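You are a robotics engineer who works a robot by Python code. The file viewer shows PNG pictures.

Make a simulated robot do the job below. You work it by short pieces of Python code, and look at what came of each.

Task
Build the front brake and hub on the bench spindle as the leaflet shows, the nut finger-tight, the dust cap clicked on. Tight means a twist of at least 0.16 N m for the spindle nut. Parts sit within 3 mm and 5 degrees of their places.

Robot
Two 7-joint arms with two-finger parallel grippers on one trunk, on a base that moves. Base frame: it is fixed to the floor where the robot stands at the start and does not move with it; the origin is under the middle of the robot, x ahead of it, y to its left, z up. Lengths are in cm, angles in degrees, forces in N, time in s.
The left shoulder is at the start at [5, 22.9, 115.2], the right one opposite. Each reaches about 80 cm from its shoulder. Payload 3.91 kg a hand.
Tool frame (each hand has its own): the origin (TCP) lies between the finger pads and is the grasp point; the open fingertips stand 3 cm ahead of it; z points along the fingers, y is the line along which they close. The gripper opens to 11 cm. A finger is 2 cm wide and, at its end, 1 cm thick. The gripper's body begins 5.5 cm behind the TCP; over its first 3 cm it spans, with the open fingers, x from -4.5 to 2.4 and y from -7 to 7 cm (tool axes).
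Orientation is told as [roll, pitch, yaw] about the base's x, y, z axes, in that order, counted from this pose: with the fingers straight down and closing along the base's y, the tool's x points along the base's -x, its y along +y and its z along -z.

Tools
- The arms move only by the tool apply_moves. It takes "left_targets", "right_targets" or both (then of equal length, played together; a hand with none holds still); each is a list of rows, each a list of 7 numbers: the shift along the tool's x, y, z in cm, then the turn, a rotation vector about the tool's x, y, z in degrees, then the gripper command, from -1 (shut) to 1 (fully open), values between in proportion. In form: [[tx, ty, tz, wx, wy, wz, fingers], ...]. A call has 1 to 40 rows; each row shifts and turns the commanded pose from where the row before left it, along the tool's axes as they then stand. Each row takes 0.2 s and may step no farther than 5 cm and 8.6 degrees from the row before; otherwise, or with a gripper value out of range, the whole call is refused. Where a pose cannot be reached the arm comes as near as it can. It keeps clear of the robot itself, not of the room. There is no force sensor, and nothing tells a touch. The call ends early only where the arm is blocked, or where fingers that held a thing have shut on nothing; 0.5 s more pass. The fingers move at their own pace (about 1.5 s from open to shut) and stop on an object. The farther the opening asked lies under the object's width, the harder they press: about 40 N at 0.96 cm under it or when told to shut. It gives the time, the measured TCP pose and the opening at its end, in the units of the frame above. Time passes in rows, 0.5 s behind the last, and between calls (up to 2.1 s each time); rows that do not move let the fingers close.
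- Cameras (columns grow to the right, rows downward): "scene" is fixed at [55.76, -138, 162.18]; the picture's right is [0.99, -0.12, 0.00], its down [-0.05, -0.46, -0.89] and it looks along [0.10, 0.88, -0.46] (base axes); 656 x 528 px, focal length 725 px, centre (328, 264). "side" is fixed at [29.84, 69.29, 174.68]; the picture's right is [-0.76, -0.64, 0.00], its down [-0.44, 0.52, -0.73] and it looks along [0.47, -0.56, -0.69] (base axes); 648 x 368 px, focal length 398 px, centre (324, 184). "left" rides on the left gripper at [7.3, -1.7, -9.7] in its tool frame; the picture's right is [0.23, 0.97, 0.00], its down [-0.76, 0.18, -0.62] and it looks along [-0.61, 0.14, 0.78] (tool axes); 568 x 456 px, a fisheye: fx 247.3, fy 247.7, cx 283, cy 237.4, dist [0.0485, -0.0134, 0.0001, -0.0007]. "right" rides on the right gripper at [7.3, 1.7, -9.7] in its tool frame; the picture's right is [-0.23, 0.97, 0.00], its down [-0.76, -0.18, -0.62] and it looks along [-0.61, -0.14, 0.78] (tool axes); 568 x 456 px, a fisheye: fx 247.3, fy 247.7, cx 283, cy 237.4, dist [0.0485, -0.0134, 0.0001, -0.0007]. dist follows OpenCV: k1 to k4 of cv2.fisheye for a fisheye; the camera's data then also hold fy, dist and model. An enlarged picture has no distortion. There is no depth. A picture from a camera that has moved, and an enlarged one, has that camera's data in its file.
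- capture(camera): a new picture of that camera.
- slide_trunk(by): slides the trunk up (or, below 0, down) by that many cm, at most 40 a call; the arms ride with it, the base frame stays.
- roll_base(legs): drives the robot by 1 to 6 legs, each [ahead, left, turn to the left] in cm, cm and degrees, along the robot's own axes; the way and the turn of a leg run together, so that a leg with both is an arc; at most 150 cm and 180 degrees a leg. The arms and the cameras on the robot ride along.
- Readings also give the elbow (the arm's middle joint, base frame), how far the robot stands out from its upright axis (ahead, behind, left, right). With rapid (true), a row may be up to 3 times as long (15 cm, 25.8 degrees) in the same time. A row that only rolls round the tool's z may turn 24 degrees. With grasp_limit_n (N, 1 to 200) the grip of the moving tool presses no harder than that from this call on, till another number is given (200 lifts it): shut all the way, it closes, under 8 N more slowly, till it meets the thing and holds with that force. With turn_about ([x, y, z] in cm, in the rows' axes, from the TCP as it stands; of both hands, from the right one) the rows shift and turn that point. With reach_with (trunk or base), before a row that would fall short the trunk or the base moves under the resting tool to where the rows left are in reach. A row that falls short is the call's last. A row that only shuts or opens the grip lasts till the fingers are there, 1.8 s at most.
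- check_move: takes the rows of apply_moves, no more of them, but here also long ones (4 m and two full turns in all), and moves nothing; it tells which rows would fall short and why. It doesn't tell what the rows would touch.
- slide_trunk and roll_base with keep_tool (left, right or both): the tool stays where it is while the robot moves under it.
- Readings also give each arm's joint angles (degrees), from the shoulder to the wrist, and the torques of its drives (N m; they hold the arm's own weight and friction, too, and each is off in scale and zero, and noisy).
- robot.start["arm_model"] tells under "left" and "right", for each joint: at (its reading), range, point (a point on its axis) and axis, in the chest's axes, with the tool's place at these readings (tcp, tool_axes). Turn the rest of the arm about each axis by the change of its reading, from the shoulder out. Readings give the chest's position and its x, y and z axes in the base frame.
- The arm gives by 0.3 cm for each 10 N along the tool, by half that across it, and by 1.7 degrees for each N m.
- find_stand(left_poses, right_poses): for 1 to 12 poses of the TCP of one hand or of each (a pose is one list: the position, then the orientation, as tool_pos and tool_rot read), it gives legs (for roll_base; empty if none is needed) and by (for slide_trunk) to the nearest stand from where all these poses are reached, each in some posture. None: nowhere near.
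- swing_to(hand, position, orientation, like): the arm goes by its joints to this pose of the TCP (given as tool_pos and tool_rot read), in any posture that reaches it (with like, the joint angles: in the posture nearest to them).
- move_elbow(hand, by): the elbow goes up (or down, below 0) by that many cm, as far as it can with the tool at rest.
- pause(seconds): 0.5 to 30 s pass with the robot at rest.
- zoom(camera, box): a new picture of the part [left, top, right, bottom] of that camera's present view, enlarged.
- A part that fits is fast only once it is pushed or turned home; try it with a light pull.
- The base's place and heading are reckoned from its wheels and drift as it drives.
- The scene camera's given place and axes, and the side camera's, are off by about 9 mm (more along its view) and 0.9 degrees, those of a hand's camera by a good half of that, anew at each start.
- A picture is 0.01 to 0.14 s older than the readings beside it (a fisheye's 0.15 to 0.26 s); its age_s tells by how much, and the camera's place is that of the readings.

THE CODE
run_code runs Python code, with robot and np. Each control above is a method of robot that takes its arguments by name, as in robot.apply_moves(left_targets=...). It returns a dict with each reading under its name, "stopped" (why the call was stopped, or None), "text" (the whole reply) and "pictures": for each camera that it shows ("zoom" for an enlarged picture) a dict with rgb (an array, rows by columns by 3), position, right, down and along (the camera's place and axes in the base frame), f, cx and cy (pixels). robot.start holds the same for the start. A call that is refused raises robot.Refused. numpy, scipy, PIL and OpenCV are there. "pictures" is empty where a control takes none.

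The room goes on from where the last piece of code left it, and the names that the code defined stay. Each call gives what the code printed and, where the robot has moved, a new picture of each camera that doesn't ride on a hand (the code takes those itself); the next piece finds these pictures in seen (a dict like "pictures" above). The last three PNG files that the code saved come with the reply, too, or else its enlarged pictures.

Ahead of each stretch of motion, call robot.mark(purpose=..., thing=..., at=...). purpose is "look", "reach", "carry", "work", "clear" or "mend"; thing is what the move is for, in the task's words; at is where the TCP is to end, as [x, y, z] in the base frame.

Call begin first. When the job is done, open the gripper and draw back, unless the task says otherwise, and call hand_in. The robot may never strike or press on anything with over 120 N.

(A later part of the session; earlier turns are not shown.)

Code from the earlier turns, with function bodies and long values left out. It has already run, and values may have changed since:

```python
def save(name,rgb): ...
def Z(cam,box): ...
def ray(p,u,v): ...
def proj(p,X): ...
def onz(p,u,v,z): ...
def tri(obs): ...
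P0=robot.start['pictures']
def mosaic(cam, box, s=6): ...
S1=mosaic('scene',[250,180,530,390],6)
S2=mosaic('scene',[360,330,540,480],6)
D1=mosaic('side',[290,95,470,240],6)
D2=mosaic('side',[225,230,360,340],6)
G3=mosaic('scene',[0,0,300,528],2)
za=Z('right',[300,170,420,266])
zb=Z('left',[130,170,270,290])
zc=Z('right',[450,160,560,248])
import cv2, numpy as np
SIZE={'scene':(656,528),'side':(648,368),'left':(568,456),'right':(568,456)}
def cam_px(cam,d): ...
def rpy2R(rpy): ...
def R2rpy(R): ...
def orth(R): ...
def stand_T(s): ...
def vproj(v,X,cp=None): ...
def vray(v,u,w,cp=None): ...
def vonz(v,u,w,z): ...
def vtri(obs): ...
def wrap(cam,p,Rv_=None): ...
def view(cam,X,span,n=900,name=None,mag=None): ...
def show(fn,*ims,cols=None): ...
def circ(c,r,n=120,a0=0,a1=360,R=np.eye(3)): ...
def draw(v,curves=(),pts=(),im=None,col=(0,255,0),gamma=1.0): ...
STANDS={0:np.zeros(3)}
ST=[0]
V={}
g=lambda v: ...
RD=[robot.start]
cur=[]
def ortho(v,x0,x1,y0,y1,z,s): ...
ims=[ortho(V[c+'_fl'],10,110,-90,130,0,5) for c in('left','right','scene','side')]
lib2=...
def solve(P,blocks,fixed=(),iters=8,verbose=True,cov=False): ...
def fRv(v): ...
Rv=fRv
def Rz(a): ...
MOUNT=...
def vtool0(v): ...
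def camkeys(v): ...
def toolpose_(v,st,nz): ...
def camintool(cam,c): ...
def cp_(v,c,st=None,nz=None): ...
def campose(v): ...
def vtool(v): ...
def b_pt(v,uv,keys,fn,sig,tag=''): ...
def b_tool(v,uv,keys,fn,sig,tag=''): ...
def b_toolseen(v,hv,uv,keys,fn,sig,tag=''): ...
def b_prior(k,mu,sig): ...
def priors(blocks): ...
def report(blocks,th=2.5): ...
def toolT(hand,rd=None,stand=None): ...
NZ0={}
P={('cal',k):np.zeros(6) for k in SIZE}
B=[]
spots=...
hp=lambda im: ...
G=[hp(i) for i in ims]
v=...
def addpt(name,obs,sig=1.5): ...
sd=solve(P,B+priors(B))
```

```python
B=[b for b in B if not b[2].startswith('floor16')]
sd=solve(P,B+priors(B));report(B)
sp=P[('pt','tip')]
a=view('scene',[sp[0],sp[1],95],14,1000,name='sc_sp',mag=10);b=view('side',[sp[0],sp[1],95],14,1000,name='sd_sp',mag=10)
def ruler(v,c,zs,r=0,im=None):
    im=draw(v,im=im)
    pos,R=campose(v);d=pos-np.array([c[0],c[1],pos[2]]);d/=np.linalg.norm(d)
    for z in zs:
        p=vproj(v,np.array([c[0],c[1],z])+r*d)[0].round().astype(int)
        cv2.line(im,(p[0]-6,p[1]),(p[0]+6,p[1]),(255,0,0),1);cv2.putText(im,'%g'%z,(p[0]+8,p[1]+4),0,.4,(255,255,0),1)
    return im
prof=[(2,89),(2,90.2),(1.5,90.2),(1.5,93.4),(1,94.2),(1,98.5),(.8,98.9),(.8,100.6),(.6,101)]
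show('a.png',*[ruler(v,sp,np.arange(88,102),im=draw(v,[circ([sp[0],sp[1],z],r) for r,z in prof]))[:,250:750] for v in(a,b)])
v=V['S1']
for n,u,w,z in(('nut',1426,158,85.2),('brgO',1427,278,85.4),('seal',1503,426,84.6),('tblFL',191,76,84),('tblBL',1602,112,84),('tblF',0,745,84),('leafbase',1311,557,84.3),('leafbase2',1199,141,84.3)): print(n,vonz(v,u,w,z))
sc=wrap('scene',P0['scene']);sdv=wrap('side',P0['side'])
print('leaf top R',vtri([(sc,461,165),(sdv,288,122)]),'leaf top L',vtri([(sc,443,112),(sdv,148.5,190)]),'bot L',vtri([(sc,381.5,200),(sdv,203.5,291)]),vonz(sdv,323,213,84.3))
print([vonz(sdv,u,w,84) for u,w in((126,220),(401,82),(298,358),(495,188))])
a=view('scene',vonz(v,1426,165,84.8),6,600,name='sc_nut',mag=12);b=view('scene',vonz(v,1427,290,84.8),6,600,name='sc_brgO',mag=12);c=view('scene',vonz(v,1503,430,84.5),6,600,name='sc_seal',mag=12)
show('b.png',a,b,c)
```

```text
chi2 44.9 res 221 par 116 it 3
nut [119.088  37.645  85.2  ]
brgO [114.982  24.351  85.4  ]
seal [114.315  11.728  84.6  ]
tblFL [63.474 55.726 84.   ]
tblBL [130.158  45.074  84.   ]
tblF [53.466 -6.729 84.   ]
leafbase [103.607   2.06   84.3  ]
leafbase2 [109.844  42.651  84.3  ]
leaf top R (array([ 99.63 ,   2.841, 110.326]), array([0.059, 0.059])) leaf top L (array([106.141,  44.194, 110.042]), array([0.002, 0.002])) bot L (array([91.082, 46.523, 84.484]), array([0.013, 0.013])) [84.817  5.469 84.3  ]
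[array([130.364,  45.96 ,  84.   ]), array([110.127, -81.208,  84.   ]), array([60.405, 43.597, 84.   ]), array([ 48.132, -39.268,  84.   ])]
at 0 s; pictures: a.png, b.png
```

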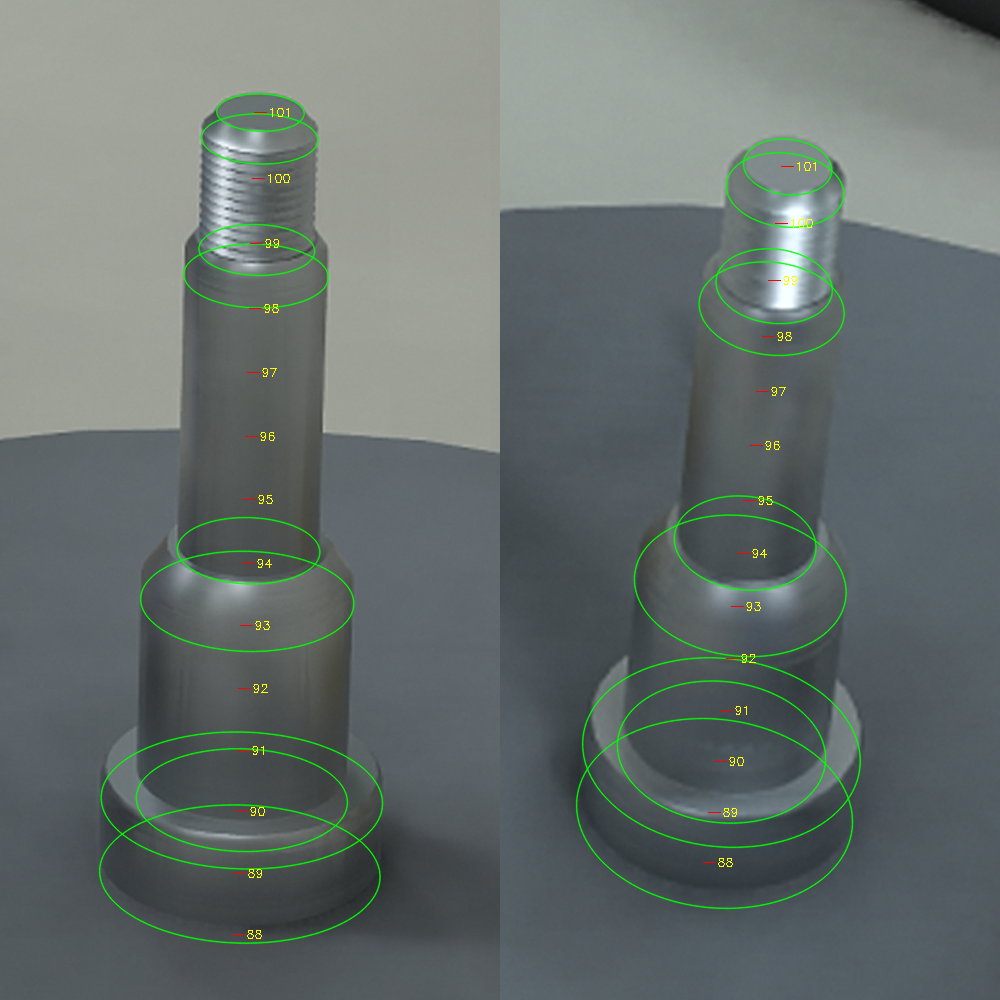

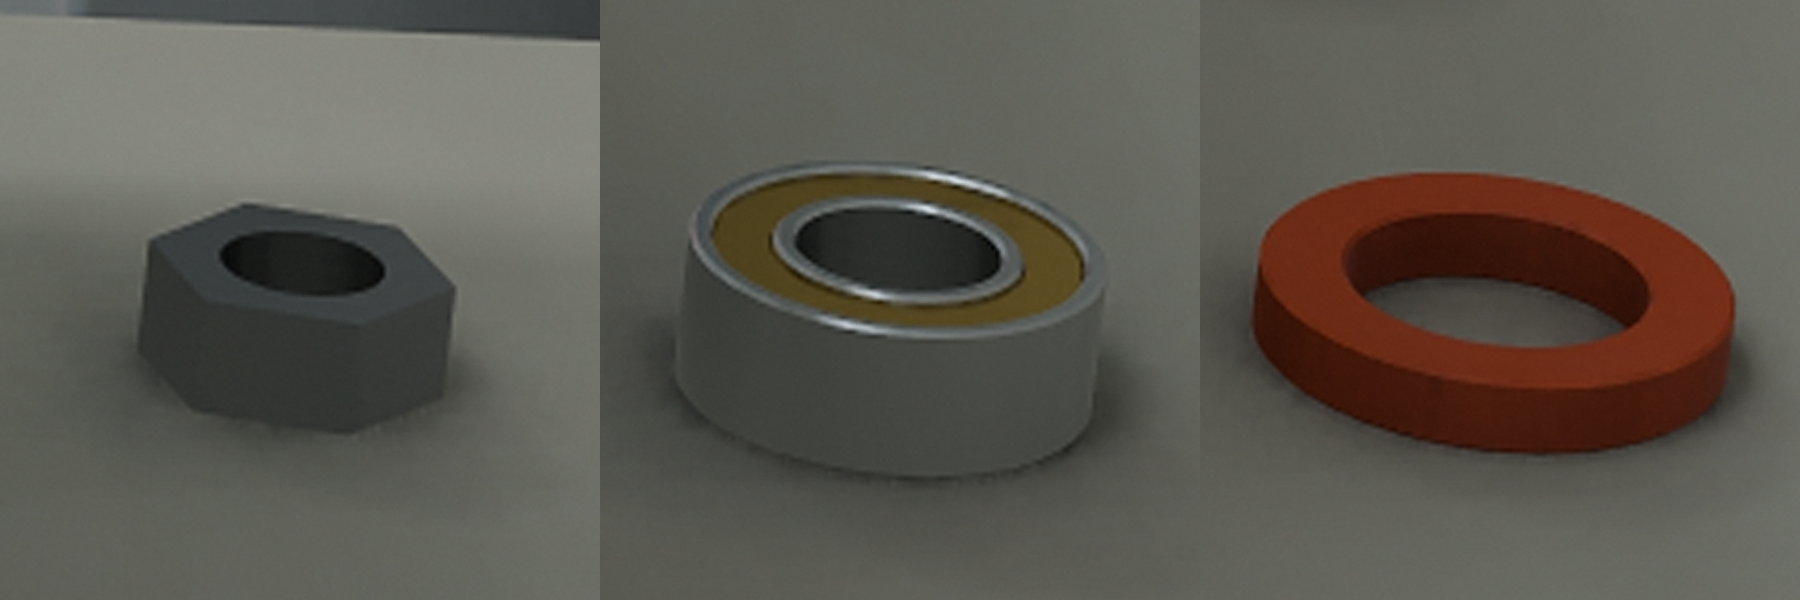

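```python
lib3=r'''
def find_edges(v,p,w,thr=2.0,sm=1.0,mask=None):
    key='_sm%g'%sm
    if key not in v: v[key]=cv2.GaussianBlur(v['rgb'].astype(np.float32),(0,0),sm)
    im=v[key]; t=np.gradient(p,axis=0); t/=np.linalg.norm(t,axis=1)[:,None]+1e-12; nrm=np.stack([t[:,1],-t[:,0]],-1)
    s=np.arange(-w-1,w+1.01,0.5); prof=0
    for a in(-1.5,0,1.5):
        q=(p[:,None]+a*t[:,None]+s[None,:,None]*nrm[:,None]).astype(np.float32)
        prof=prof+cv2.remap(im,q[...,0],q[...,1],cv2.INTER_LINEAR)/3
    g=np.linalg.norm(prof[:,2:]-prof[:,:-2],axis=-1); ss=s[1:-1]
    j=(g*np.exp(-.5*(ss/w)**2)).argmax(1); i=np.arange(len(p)); jj=np.clip(j,1,len(ss)-2)
    a,b,c=g[i,jj-1],g[i,jj],g[i,jj+1]
    d=ss[jj]+.5*np.clip(.5*(a-c)/(a-2*b+c-1e-9),-1,1)
    H,W=im.shape[:2]
    ok=(j==jj)&(b>thr)&(p[:,0]>w+3)&(p[:,0]<W-w-3)&(p[:,1]>w+3)&(p[:,1]<H-w-3)
    if v['cam'] in MOUNT or v.get('fing'):
        bl=((prof[...,2]>1.45*prof[...,0]+2)).any(1); ok&=~bl
    e=p+d[:,None]*nrm
    if mask is not None: ok&=mask(e)
    return e,nrm,ok
def b_edge(v,keys,fn,w=5,sig=0.7,tag='',intool=None,mask=None,thr=2.0,neff=10):
    """intool: a hand view whose tool frame the curve is given in"""
    keys=list(keys)
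    if intool is not None and intool['cam']==v['cam']:
        ks=[('cal',v['cam'])]+keys
        def pr(c,*a):
            m,Rm=camintool(v['cam'],c); return vproj(v,fn(*a),(m,Rm@v['Rv']))
    elif intool is not None:
        ck=camkeys(v); n=len(ck); ks=ck+camkeys(intool)[1:]+keys
        def pr(*a):
            p,R=toolpose_(intool,a[n],a[n+1]); return vproj(v,p+fn(*a[n+2:])@R.T,cp_(v,*a[:n]))
    else:
        ck=camkeys(v); n=len(ck); ks=ck+keys
        pr=lambda *a:vproj(v,fn(*a[n:]),cp_(v,*a[:n]))
    uk=list(dict.fromkeys(ks)); ix=[uk.index(k) for k in ks]
    pru=lambda *a:pr(*[a[i] for i in ix])
    p=pru(*[P[k] for k in uk]); e,nrm,ok=find_edges(v,p,w,mask=mask,thr=thr)
    sg=sig*np.sqrt(max(1,ok.sum()/neff))
    def f(*a):
        r=((pru(*a)-e)*nrm).sum(1)[ok]; c=max(1.0,w/4)
        return np.sign(r)*c*np.sqrt(np.log1p((r/c)**2))/sg
    return (uk,f,tag,dict(v=v,pr=pru,e=e,ok=ok))
def drawb(v,blocks,gamma=0.8,crop=None,scale=1):
    im=draw(v,gamma=gamma)
    for b in blocks:
        if len(b)>3 and b[3]['v'] is v:
            p=b[3]['pr'](*[P[k] for k in b[0]])
            cv2.polylines(im,[np.round(p*16).astype(np.int32)],False,(0,255,0),1,cv2.LINE_AA,4)
            for q in b[3]['e'][b[3]['ok']]: cv2.circle(im,tuple(int(x) for x in np.round(q*16)),16,(255,0,0),-1,cv2.LINE_AA,4)
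    if scale!=1: im=cv2.resize(im,None,fx=scale,fy=scale,interpolation=cv2.INTER_AREA)
    return im
def azim(v,c):
    pos=campose(v)[0]; return np.degrees(np.arctan2(pos[1]-c[1],pos[0]-c[0]))
def arc(v,c,kind,h=80):
    a=azim(v,c)
    return {'all':(0,360),'near':(a-h,a+h),'far':(a+180-h,a+180+h)}[kind]
def camfix(): return [k for k in P if k[0] in('cal','st','nz')]
def fit(mk,ws=(12,6,3),extra=(),fixed=(),free=()):
    for w in ws:
        bl=mk(w); sd=solve(P,bl+list(extra),fixed=[k for k in camfix()+list(fixed) if k not in free],verbose=False)
    return bl,sd
def silh(v,c,r,z0,z1,side,n=20):
    a=np.radians(azim(v,c)+side*90)
    return lambda x,r=r:np.stack([np.full(n,x[0]+r*np.cos(a)),np.full(n,x[1]+r*np.sin(a)),np.linspace(z0,z1,n)],-1)
'''
open('lib3.py','w').write(lib3);exec(lib3)
P['zt']=np.array([84.0])
# rings: xy ; dims: ro, ri, h
RINGS={'washer':([57.59,-26.49],[1.7,.87,.4]),'brgI':([75.47,43.52],[2.6,1.55,1.5]),'brgO':([114.9,24.2],[2.1,1.05,1.5]),'seal':([114.25,11.55],[2.4,1.55,.7])}
for k,(xy,d) in RINGS.items(): P[('xy',k)]=np.array(xy,float);P[('dim',k)]=np.array(d,float)
P[('gold','brgI')]=np.array([2.35,1.8]);P[('gold','brgO')]=np.array([1.87,1.27])
for c,n in(('scene','sc'),('side','sd'),('right','r0'),('left','l0')):
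    view(c,[57.59,-26.49,84.3],6,500,name=n+'_washer',mag=10)
    if c!='left': view(c,[75.47,43.52,85],8,600,name=n+'_brgI',mag=10)
def ring_blocks(k,v,w,xyk=None,zk='zt',bottom=True):
    xyk=xyk or ('xy',k);c=P[xyk];ks=[xyk,('dim',k),zk];out=[]
    brg=k.startswith('brg')
    if brg:
        for i in(0,1): out.append(b_edge(v,ks+[('gold',k)],lambda x,d,z,g,i=i:circ([x[0],x[1],z[0]+d[2]],g[i],60),w,tag=k))
        a=arc(v,c,'far');out.append(b_edge(v,ks,lambda x,d,z,a=a:circ([x[0],x[1],z[0]+d[2]-.03],d[0],40,*a),w,tag=k))
    else:
        for i in(0,1): out.append(b_edge(v,ks,lambda x,d,z,i=i,a=arc(v,c,['far','near'][i]):circ([x[0],x[1],z[0]+d[2]],d[i],40,*a),w,tag=k))
        if bottom: out.append(b_edge(v,ks,lambda x,d,z,a=arc(v,c,'far',50):circ([x[0],x[1],z[0]],d[1],30,*a),w,tag=k))
    if bottom: out.append(b_edge(v,ks,lambda x,d,z,a=arc(v,c,'near'):circ([x[0],x[1],z[0]],d[0],40,*a),w,tag=k))
    return out
EB={}
ims=[]
for k in RINGS:
    vs=[V[n] for n in V if n.endswith('_'+k)]
    EB[k],sd=fit(lambda w:sum([ring_blocks(k,v,w) for v in vs],[]),fixed=['zt'] if k in('brgO','seal') else [])
    print(k,P[('xy',k)],P[('dim',k)],P.get(('gold',k)),P['zt'])
    ims+=[cv2.resize(drawb(v,EB[k]),(450,450)) for v in vs]
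show('a.png',*ims[:4]);show('b.png',*ims[4:])
```

```text
washer [ 57.56  -26.573] [1.742 0.865 0.443] None [83.988]
brgI [75.537 43.478] [2.571 1.55  1.541] [2.392 1.744] [83.813]
brgO [114.993  24.44 ] [2.059 1.05  1.465] [1.982 1.155] [83.813]
seal [114.265  11.667] [2.368 1.554 0.887] None [83.813]
at 0 s; pictures: a.png
```

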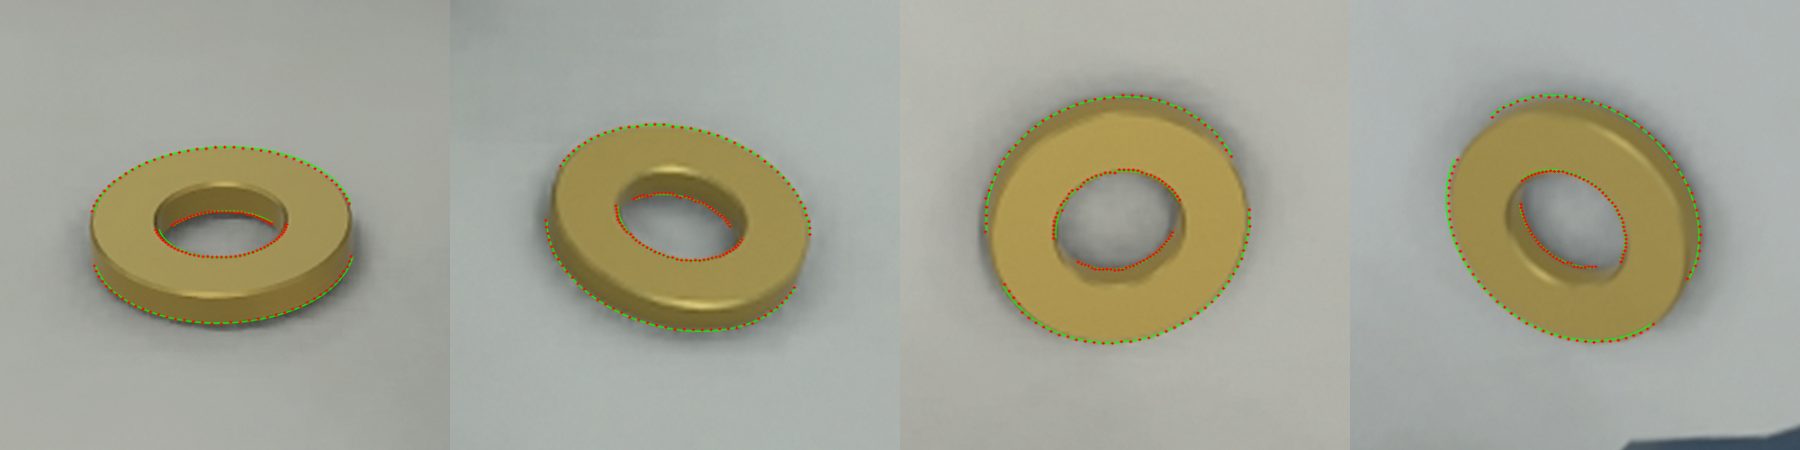

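```python
show('b.png',*[cv2.resize(i,(360,360)) for i in ims[4:]])
pins={n:P[('pt','pin'+n)] for n in('NL','FL','NR')}
pins['FR']=vonz(V['S1'],795,670,P['zpin'][0])
for n,p in pins.items(): d=p-sp;print(n,p,np.hypot(*d[:2]),np.degrees(np.arctan2(d[1],d[0])))
zw=86.1
Ah=[vonz(V['D2'],517.5,380.5,zw),vonz(V['D2'],664.5,197.5,zw)];Bh=[vonz(V['D1'],125,426,zw),vonz(V['D1'],269.5,344,zw)]
print(Ah,Bh,np.linalg.norm(Ah[0]-Ah[1]),np.linalg.norm(Bh[0]-Bh[1]))
def shoe_init(h,out):
    m=(h[0]+h[1])[:2]/2;d=(h[0]-h[1])[:2];n=np.array([d[1],-d[0]]);n/=np.linalg.norm(n)
    if n@out<0:n=-n
    c=m-n*6.73;return np.array([c[0],c[1],np.degrees(np.arctan2(n[1],n[0]))])
P['shoeA']=shoe_init(Ah,[-1,0]);P['shoeB']=shoe_init(Bh,[1,0]);print(P['shoeA'],P['shoeB'])
# r web inner, r rim inner, r rim outer, r lining, z web top, height, hole r
P['shd']=np.array([7.2,10.0,10.3,10.8,2.2,4.0,.47]);P['ping']=np.array([6.73,5.66])
P['zt']=np.array([83.95])
for s in'AB':
    x=P['shoe'+s];c=np.array([x[0],x[1],86])+Rz(x[2])@[7.5,0,0]
    view('scene',c,20,1000,name='sc_shoe'+s,mag=8);view('side',c,24,1000,name='sd_shoe'+s,mag=10)
view('left',[68,24,86],22,1000,name='l0_shoeA',mag=8);view('right',[68,24,86],22,1000,name='r0_shoeA',mag=12)
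def shoe_curves(x,d,z,g):
    c=lambda r,h:circ([x[0],x[1],z+h],r,60,x[2]-60,x[2]+60)
    return [c(d[0],d[4]),c(d[1],d[5]),c(d[2],d[5]),c(d[3],d[5]),c(d[3],0)]+[circ(np.array([x[0],x[1],z+d[4]])+Rz(x[2])@[g[0],s*g[1],0],d[6]) for s in(-1,1)]
show('a.png',draw(V['sd_shoeA'],shoe_curves(P['shoeA'],P['shd'],83.95,P['ping'])))
show('c.png',draw(V['sc_shoeB'],shoe_curves(P['shoeB'],P['shd'],83.95,P['ping']),gamma=.7))
```

```text
NL [70.524 -3.363 92.26 ] 8.79193714535589 121.21394766427576
FL [81.705 -5.147 92.262] 8.762217481184113 40.88204569497189
NR [ 68.471 -16.673  92.263] 8.787096633229474 -138.77445272794444
FR [ 79.616 -18.382  92.262] 8.765131250230024 -58.83376962922519
[array([68.146, 29.987, 86.1  ]), array([69.179, 18.725, 86.1  ])] [array([101.173,  -7.62 ,  86.1  ]), array([ 99.446, -18.801,  86.1  ])] 11.30955423436004 11.312869769708833
[  75.364   24.971 -174.757] [ 93.659 -12.183  -8.785]
at 0 s; pictures: b.png, a.png, c.png
```

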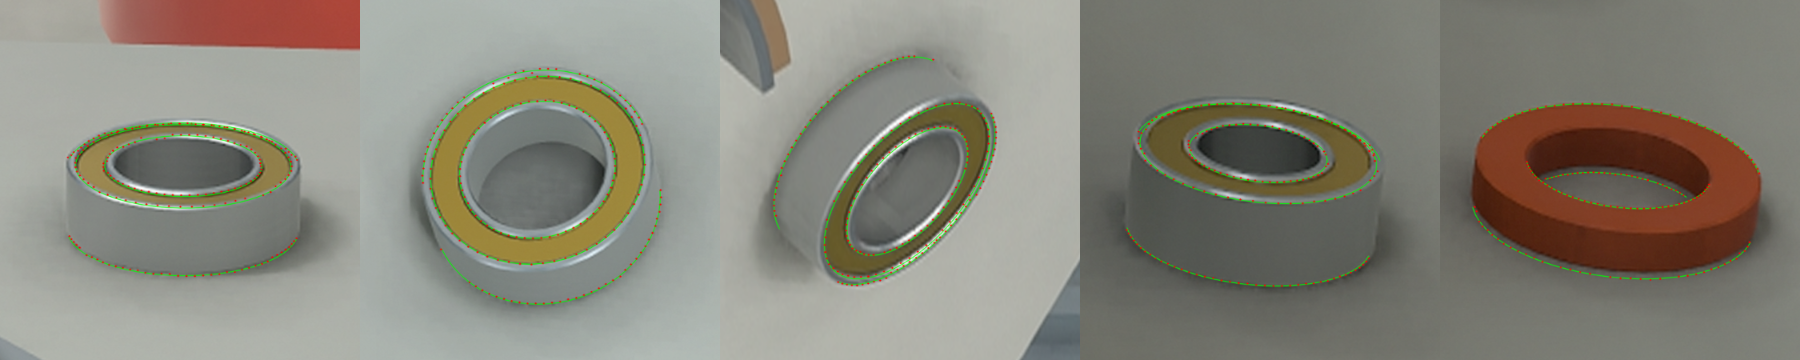

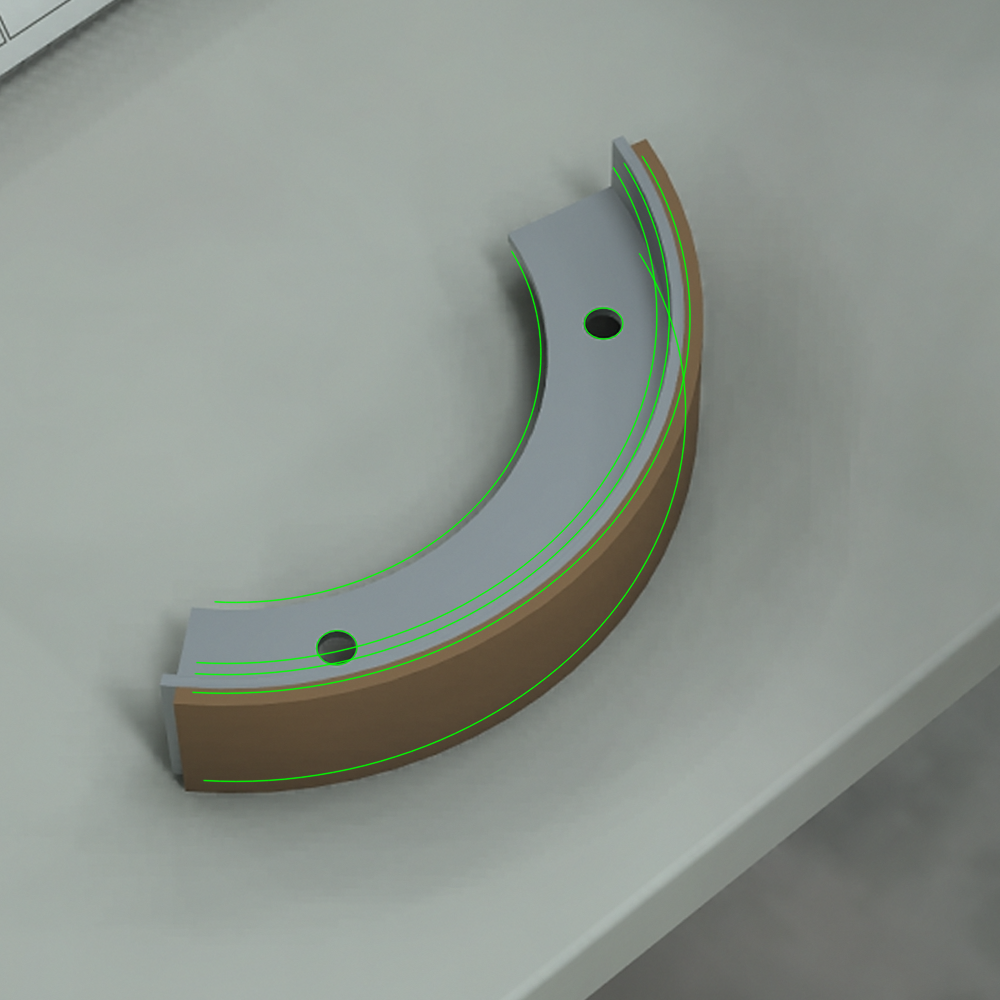

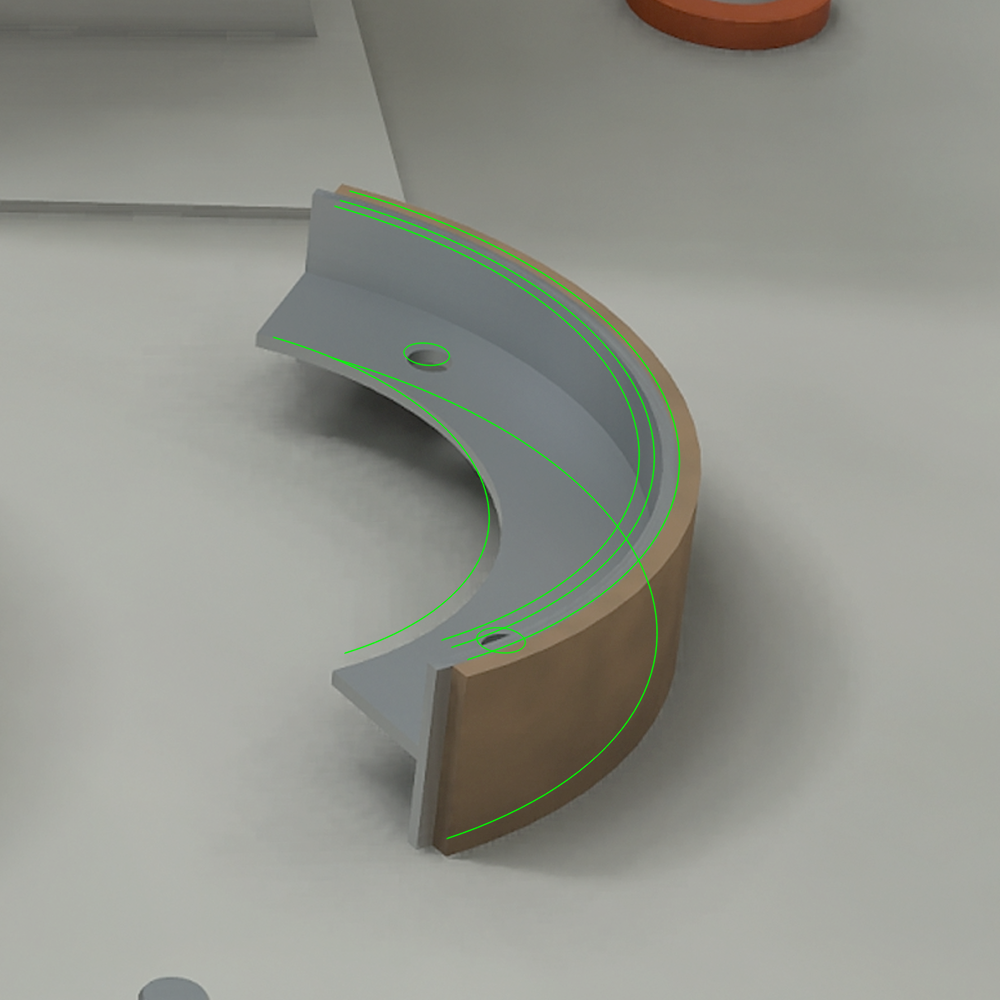

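```python
P['shd']=np.array([7.4,10.3,10.65,11.2,2.17,4.0,.47]);P['ping']=np.array([6.741,5.657])
def shoe_blocks(v,key,w,holes=(-1,1),span=(-58,58)):
    x=P[key];pos=campose(v)[0];out=[]
    an=np.linspace(*span,60);dirs=np.stack([np.cos(np.radians(an+x[2])),np.sin(np.radians(an+x[2]))],-1)
    pts=x[:2]+11.2*dirs;tc=pos[:2]-pts;tc/=np.linalg.norm(tc,axis=1)[:,None];face=(tc*dirs).sum(1)
    ks=[key,'shd','zt']
    def c(ri,top,an):
        return lambda x,d,z:np.stack([x[0]+d[ri]*np.cos(np.radians(an+x[2])),x[1]+d[ri]*np.sin(np.radians(an+x[2])),0*an+z[0]+d[5]*top],-1)
    out.append(b_edge(v,ks,c(2,1,an),w,tag=key));out.append(b_edge(v,ks,c(3,1,an),w,tag=key))
    if (face>.2).sum()>5: out.append(b_edge(v,ks,c(3,0,an[face>.2]),w,tag=key))
    for s in holes:
        out.append(b_edge(v,ks+['ping'],lambda x,d,z,g,s=s:circ(np.array([x[0],x[1],z[0]+d[4]])+Rz(x[2])@[g[0],s*g[1],0],d[6],24),min(w,4),tag=key+'h'))
    return out
def mk(w):
    return shoe_blocks(V['sd_shoeA'],'shoeA',w)+shoe_blocks(V['sc_shoeA'],'shoeA',w,(-1,))+shoe_blocks(V['l0_shoeA'],'shoeA',w,(-1,),(-35,58))+shoe_blocks(V['r0_shoeA'],'shoeA',w,(-1,))+shoe_blocks(V['sd_shoeB'],'shoeB',w,span=(-58,35))+shoe_blocks(V['sc_shoeB'],'shoeB',w,(1,))
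EB['shoes'],sd=fit(mk,ws=(6,4,3),fixed=['ping']);print(P['shoeA'],P['shoeB'],P['shd'],P['zt'])
show('a.png',*[drawb(V[n],EB['shoes'],scale=.6) for n in('sc_shoeA','l0_shoeA','sd_shoeB')])
hub=P[('pt','hub')];cap=P[('pt','cap')];print(hub,cap)
a=view('scene',hub-[0,0,1.5],10,800,name='sc_hub',mag=8);b=view('side',hub-[0,0,1.5],10,800,name='sd_hub',mag=12)
prof=[(2.15,0),(2.5,0),(2.5,-1),(3.3,-1),(3.3,-3.5),(2.15,-.9),(1.65,-.9)]
show('b.png',*[draw(v,[circ(hub+[0,0,z],r) for r,z in prof],gamma=.45) for v in(a,b)])
a=view('scene',cap-[0,0,2],9,800,name='sc_cap',mag=8);b=view('side',cap-[0,0,2],9,800,name='sd_cap',mag=12)
prof=[(2.3,0),(2.75,-.7),(2.85,-4.2)]
show('c.png',*[draw(v,[circ(cap+[0,0,z],r) for r,z in prof],gamma=.8) for v in(a,b)])
```

```text
[  75.427   24.913 -174.651] [ 93.733 -12.245  -8.784] [ 7.4   10.3   10.698 11.154  2.144  3.991  0.465] [83.88]
[ 85.713 -46.929  92.8  ] [ 65.211 -29.687  88.144]
at 0 s; pictures: a.png, b.png, c.png
```

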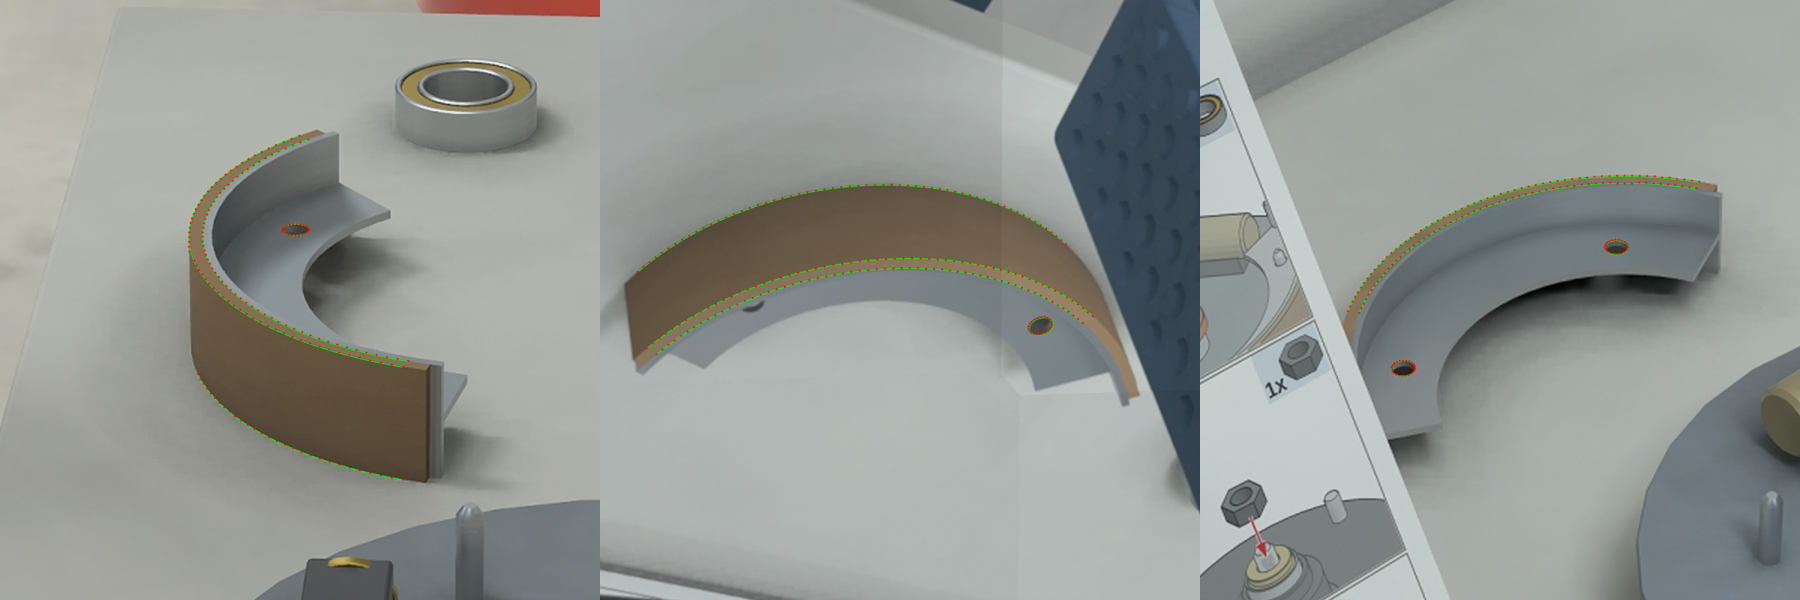

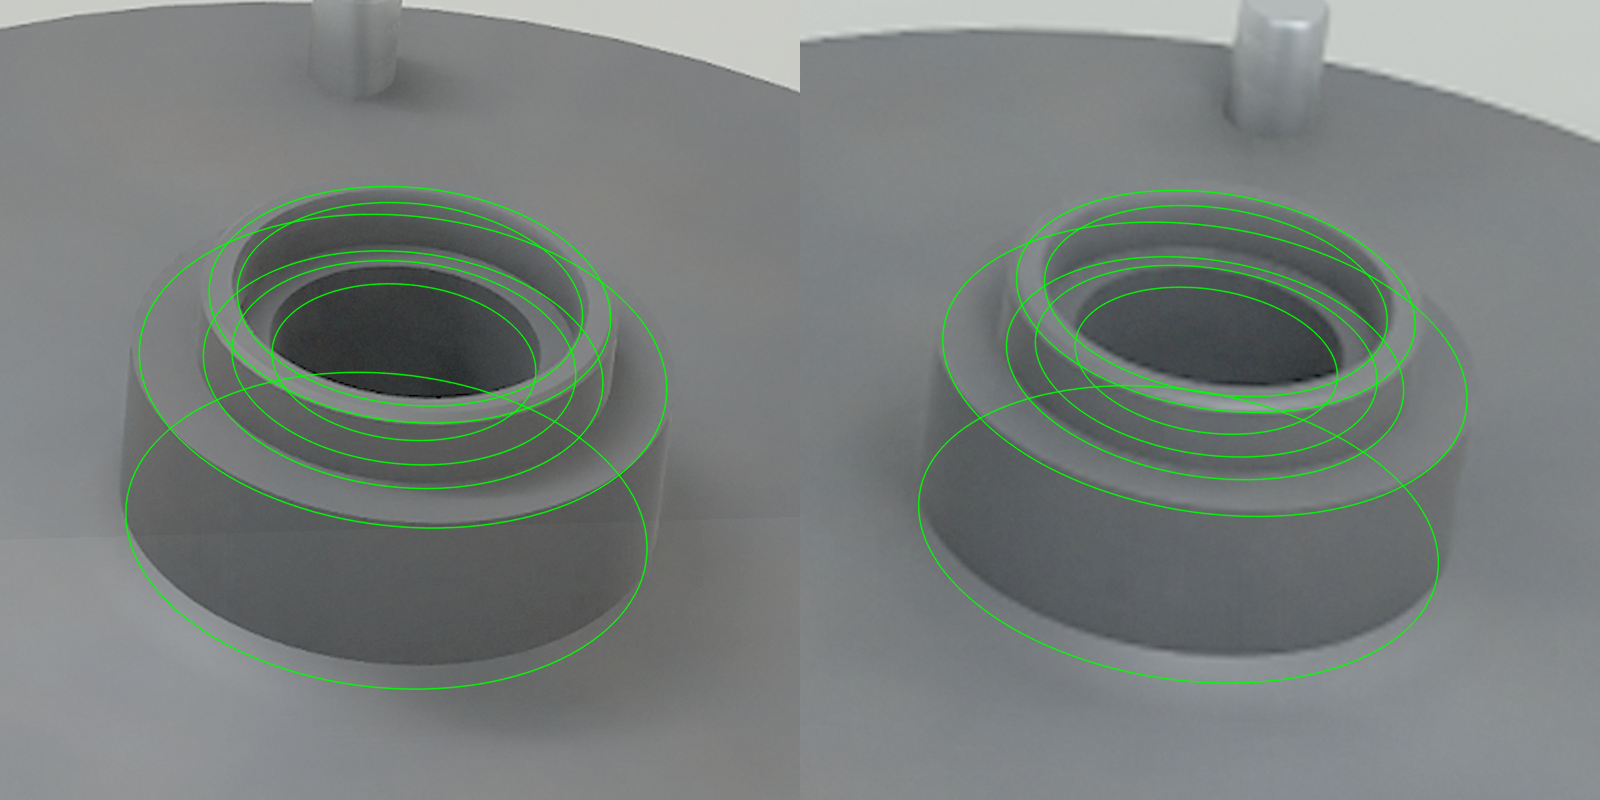

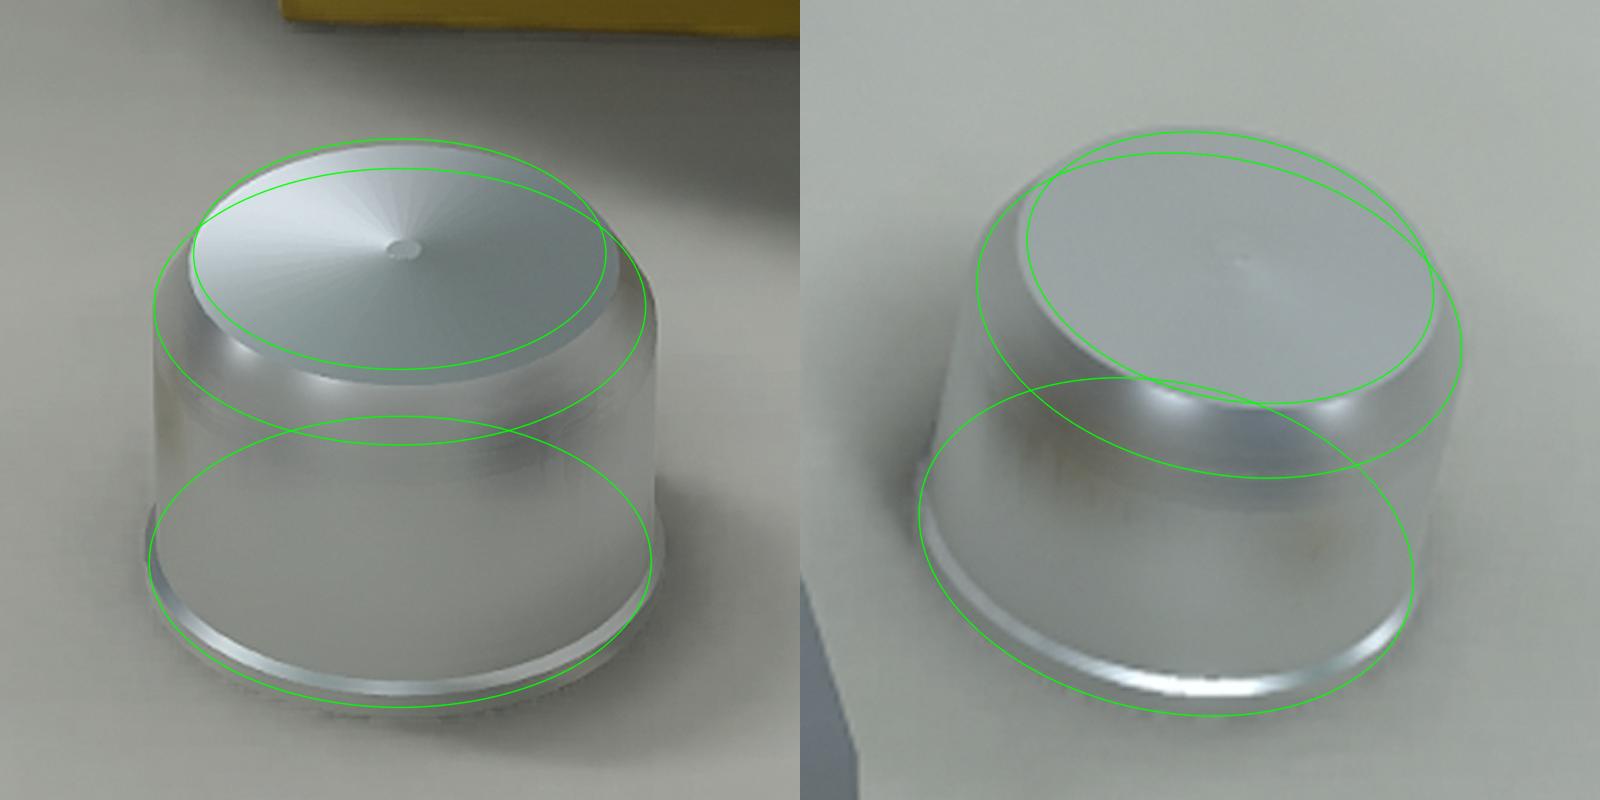

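```python
a=view('left',[110,130,40],260,1200,name='l0_room');b=view('scene',[110,120,70],200,1200,name='sc_room')
SP=P[('pt','tip')][:2].copy();TY=-8.8
def W(u,w,z=0): return np.array([*(SP+Rz(TY)[:2,:2]@[u,w]),z])
def UW(X): return Rz(-TY)[:2,:2]@(np.array(X)[:2]-SP)
def grid(v):
    im=draw(v,[np.array([W(u,w) for w in np.linspace(60,220,20)]) for u in range(-40,81,20)]+[np.array([W(u,w) for u in np.linspace(-40,80,20)]) for w in range(60,221,20)])
    for u in range(-40,81,40):
        for w in range(60,221,40):
            p=vproj(v,W(u,w))[0].astype(int);cv2.putText(im,f'{u},{w}',(int(p[0]),int(p[1])),0,.5,(255,255,0),1)
    return im
show('a.png',grid(a));show('b.png',grid(b))
```

```text
at 0 s; pictures: a.png, b.png
```

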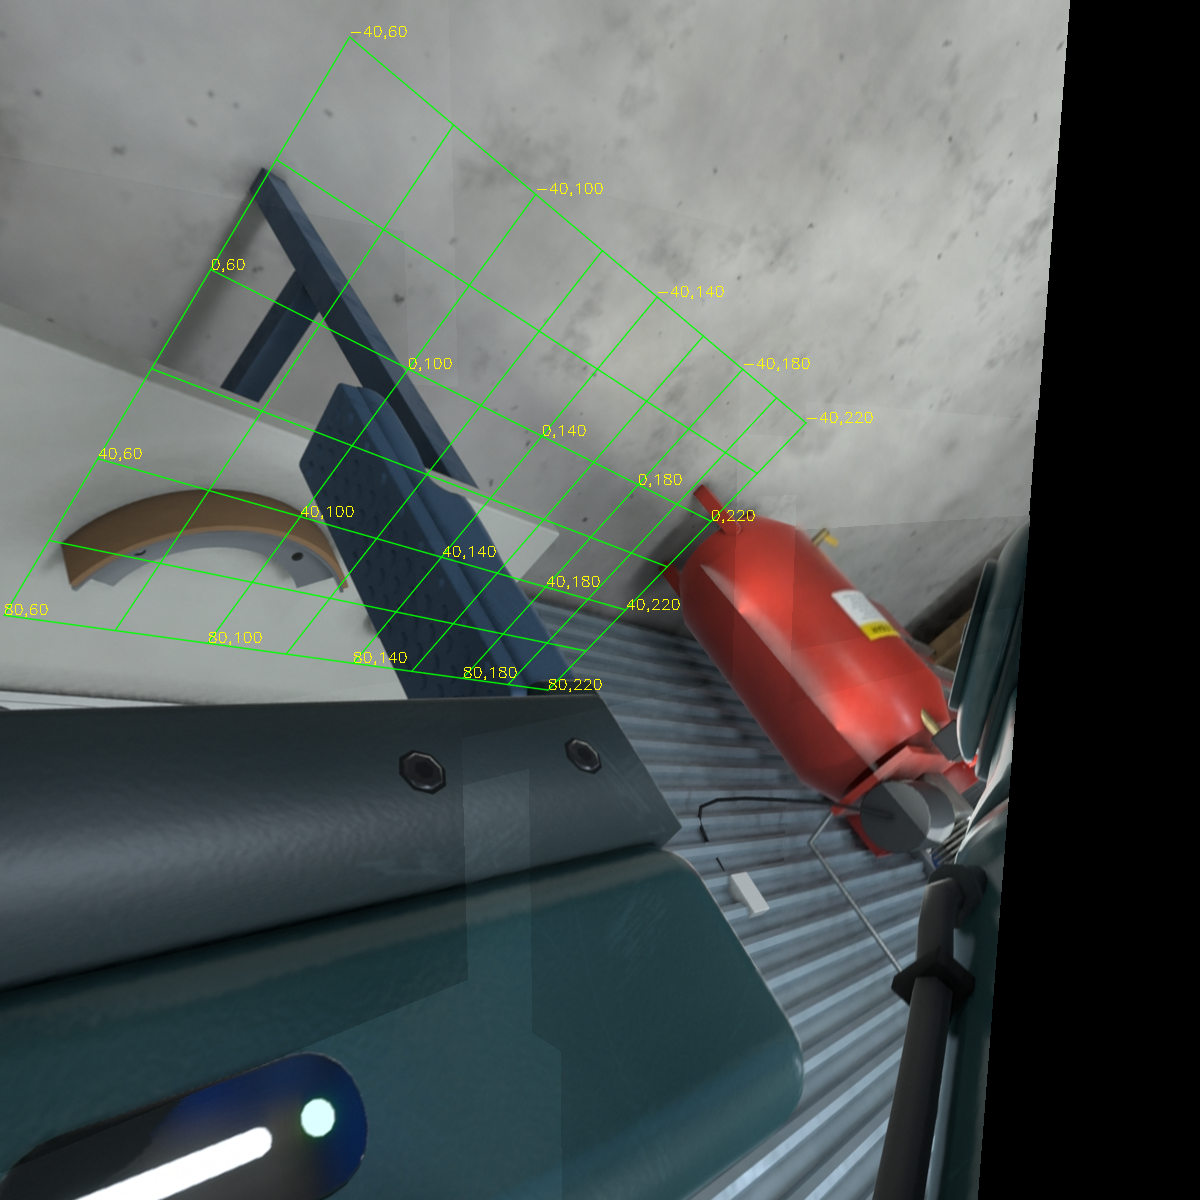

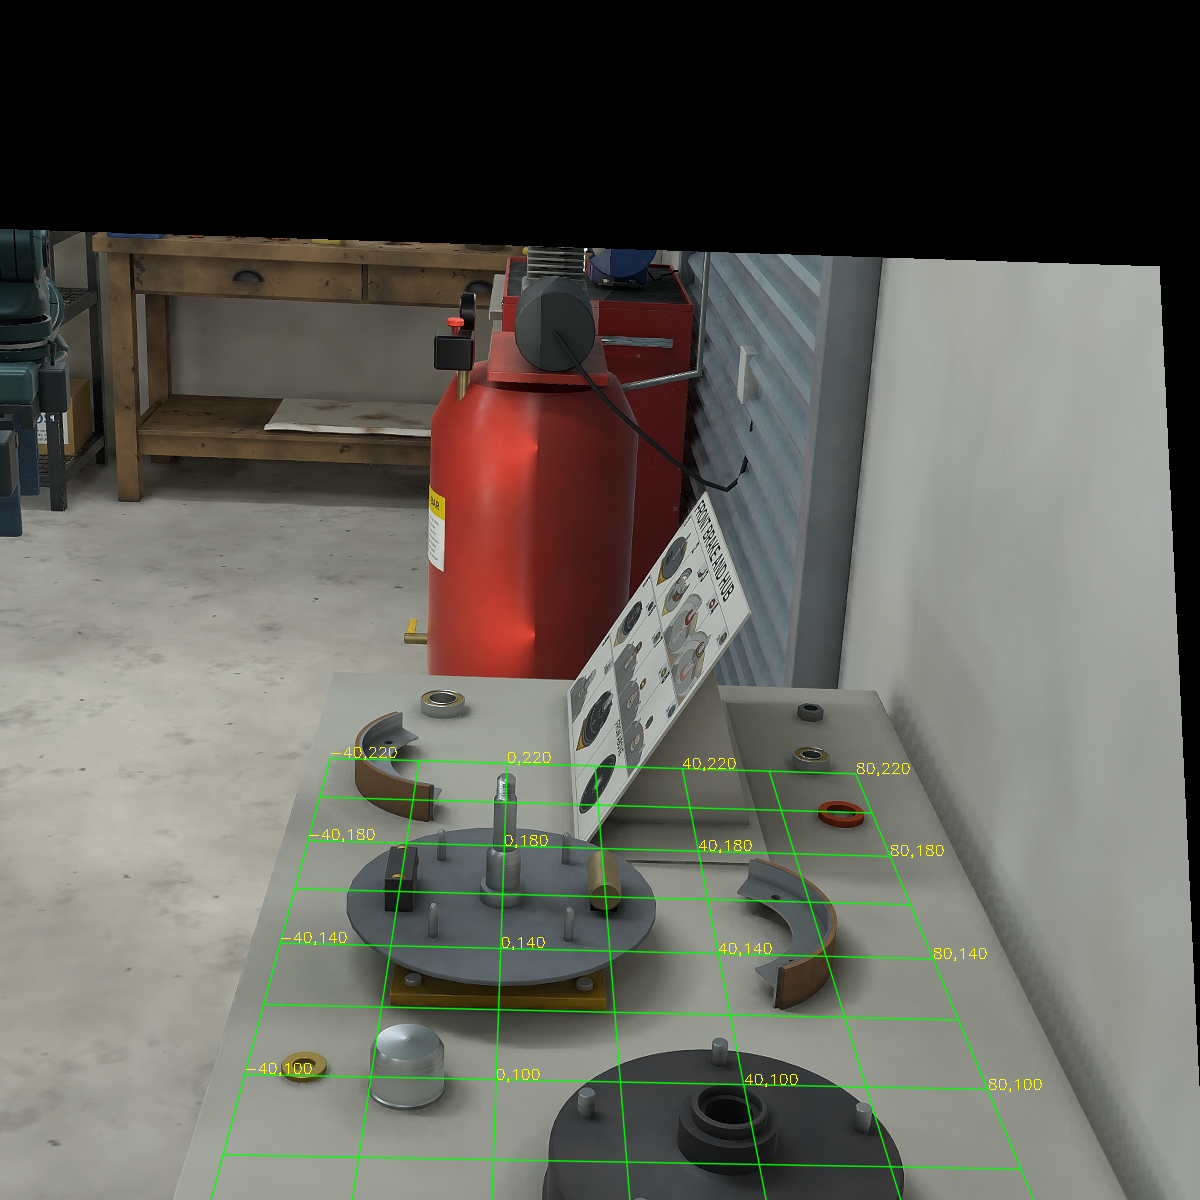

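```python
g3=wrap('scene',G3)
def ony(v,u,w,y):
    o,d=vray(v,u,w);return o+d*(y-o[1])/d[1]
for n,u,w,y in(('chest low',121,400,-5),('chest up',85,260,-5),('belly',60,458,-5),('hipR',22,555,-17),('thighR',40,770,-11),('thighR2',130,880,-11),('kneeR',215,960,-11),('thighL0',25,565,11),('thighL',95,638,11),('kneeL',248,800,11)): print(n,ony(g3,u,w,y))
def shoegrip(x,r=9.3): return np.array([x[0],x[1],0])+Rz(x[2])@[r,0,0]
gA=shoegrip(P['shoeA'])+[0,0,87.4];gB=shoegrip(P['shoeB'])+[0,0,87.4]
tA=W(0,9.3,92.8);tB=W(0,-9.3,92.8)
def ps(p,yaw): return [*map(float,p),0,0,float((yaw+180)%360-180)]
for kw in (dict(left_poses=[ps(gA,95.35),ps(tA,-8.8),ps(tA+[0,0,7],-8.8)]),dict(right_poses=[ps(gB,-98.8),ps(tB,171.2)]),dict(left_poses=[ps(gA,95.35),ps(tA,-8.8)],right_poses=[ps(gB,-98.8),ps(tB,171.2)]),dict(left_poses=[ps([114.25,11.6,87.1],81.2)]),dict(left_poses=[ps([119.1,37.6,87.1],81.2)])):
    r=robot.find_stand(**kw);print(r['text'])
r=robot.check_move(left_targets=[[-10,20,10,0,0,-90,1]]);print(r)
```

```text
chest low [ 17.88   -5.    108.538]
chest up [ 16.872  -5.    122.555]
belly [ 11.108  -5.    102.63 ]
hipR [  9.894 -17.     98.326]
thighR [  4.71  -11.     69.617]
thighR2 [ 11.463 -11.     54.107]
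kneeR [ 18.99  -11.     41.573]
thighL0 [-0.267 11.    82.337]
thighL [ 5.773 11.    72.201]
kneeL [20.372 11.    47.238]
legs: [[30.0, 0.0, 0.0]]
by: 0.0
legs: [[30.0, -7.5, 0.0], [0.0, 0.0, 60.0]]
by: -10.0
legs: [[37.5, 7.5, 0.0], [0.0, 0.0, 15.0]]
by: 0.0
legs: [[37.5, 22.5, 0.0], [0.0, 0.0, -90.0]]
by: -10.0
legs: [[90.0, 82.5, 0.0], [0.0, 0.0, -90.0]]
by: 0.0
{'stopped': None, 'text': 'every row is in reach', 'every row is in reach': '', 'pictures': {}}
at 0 s; pictures: scene, side
```

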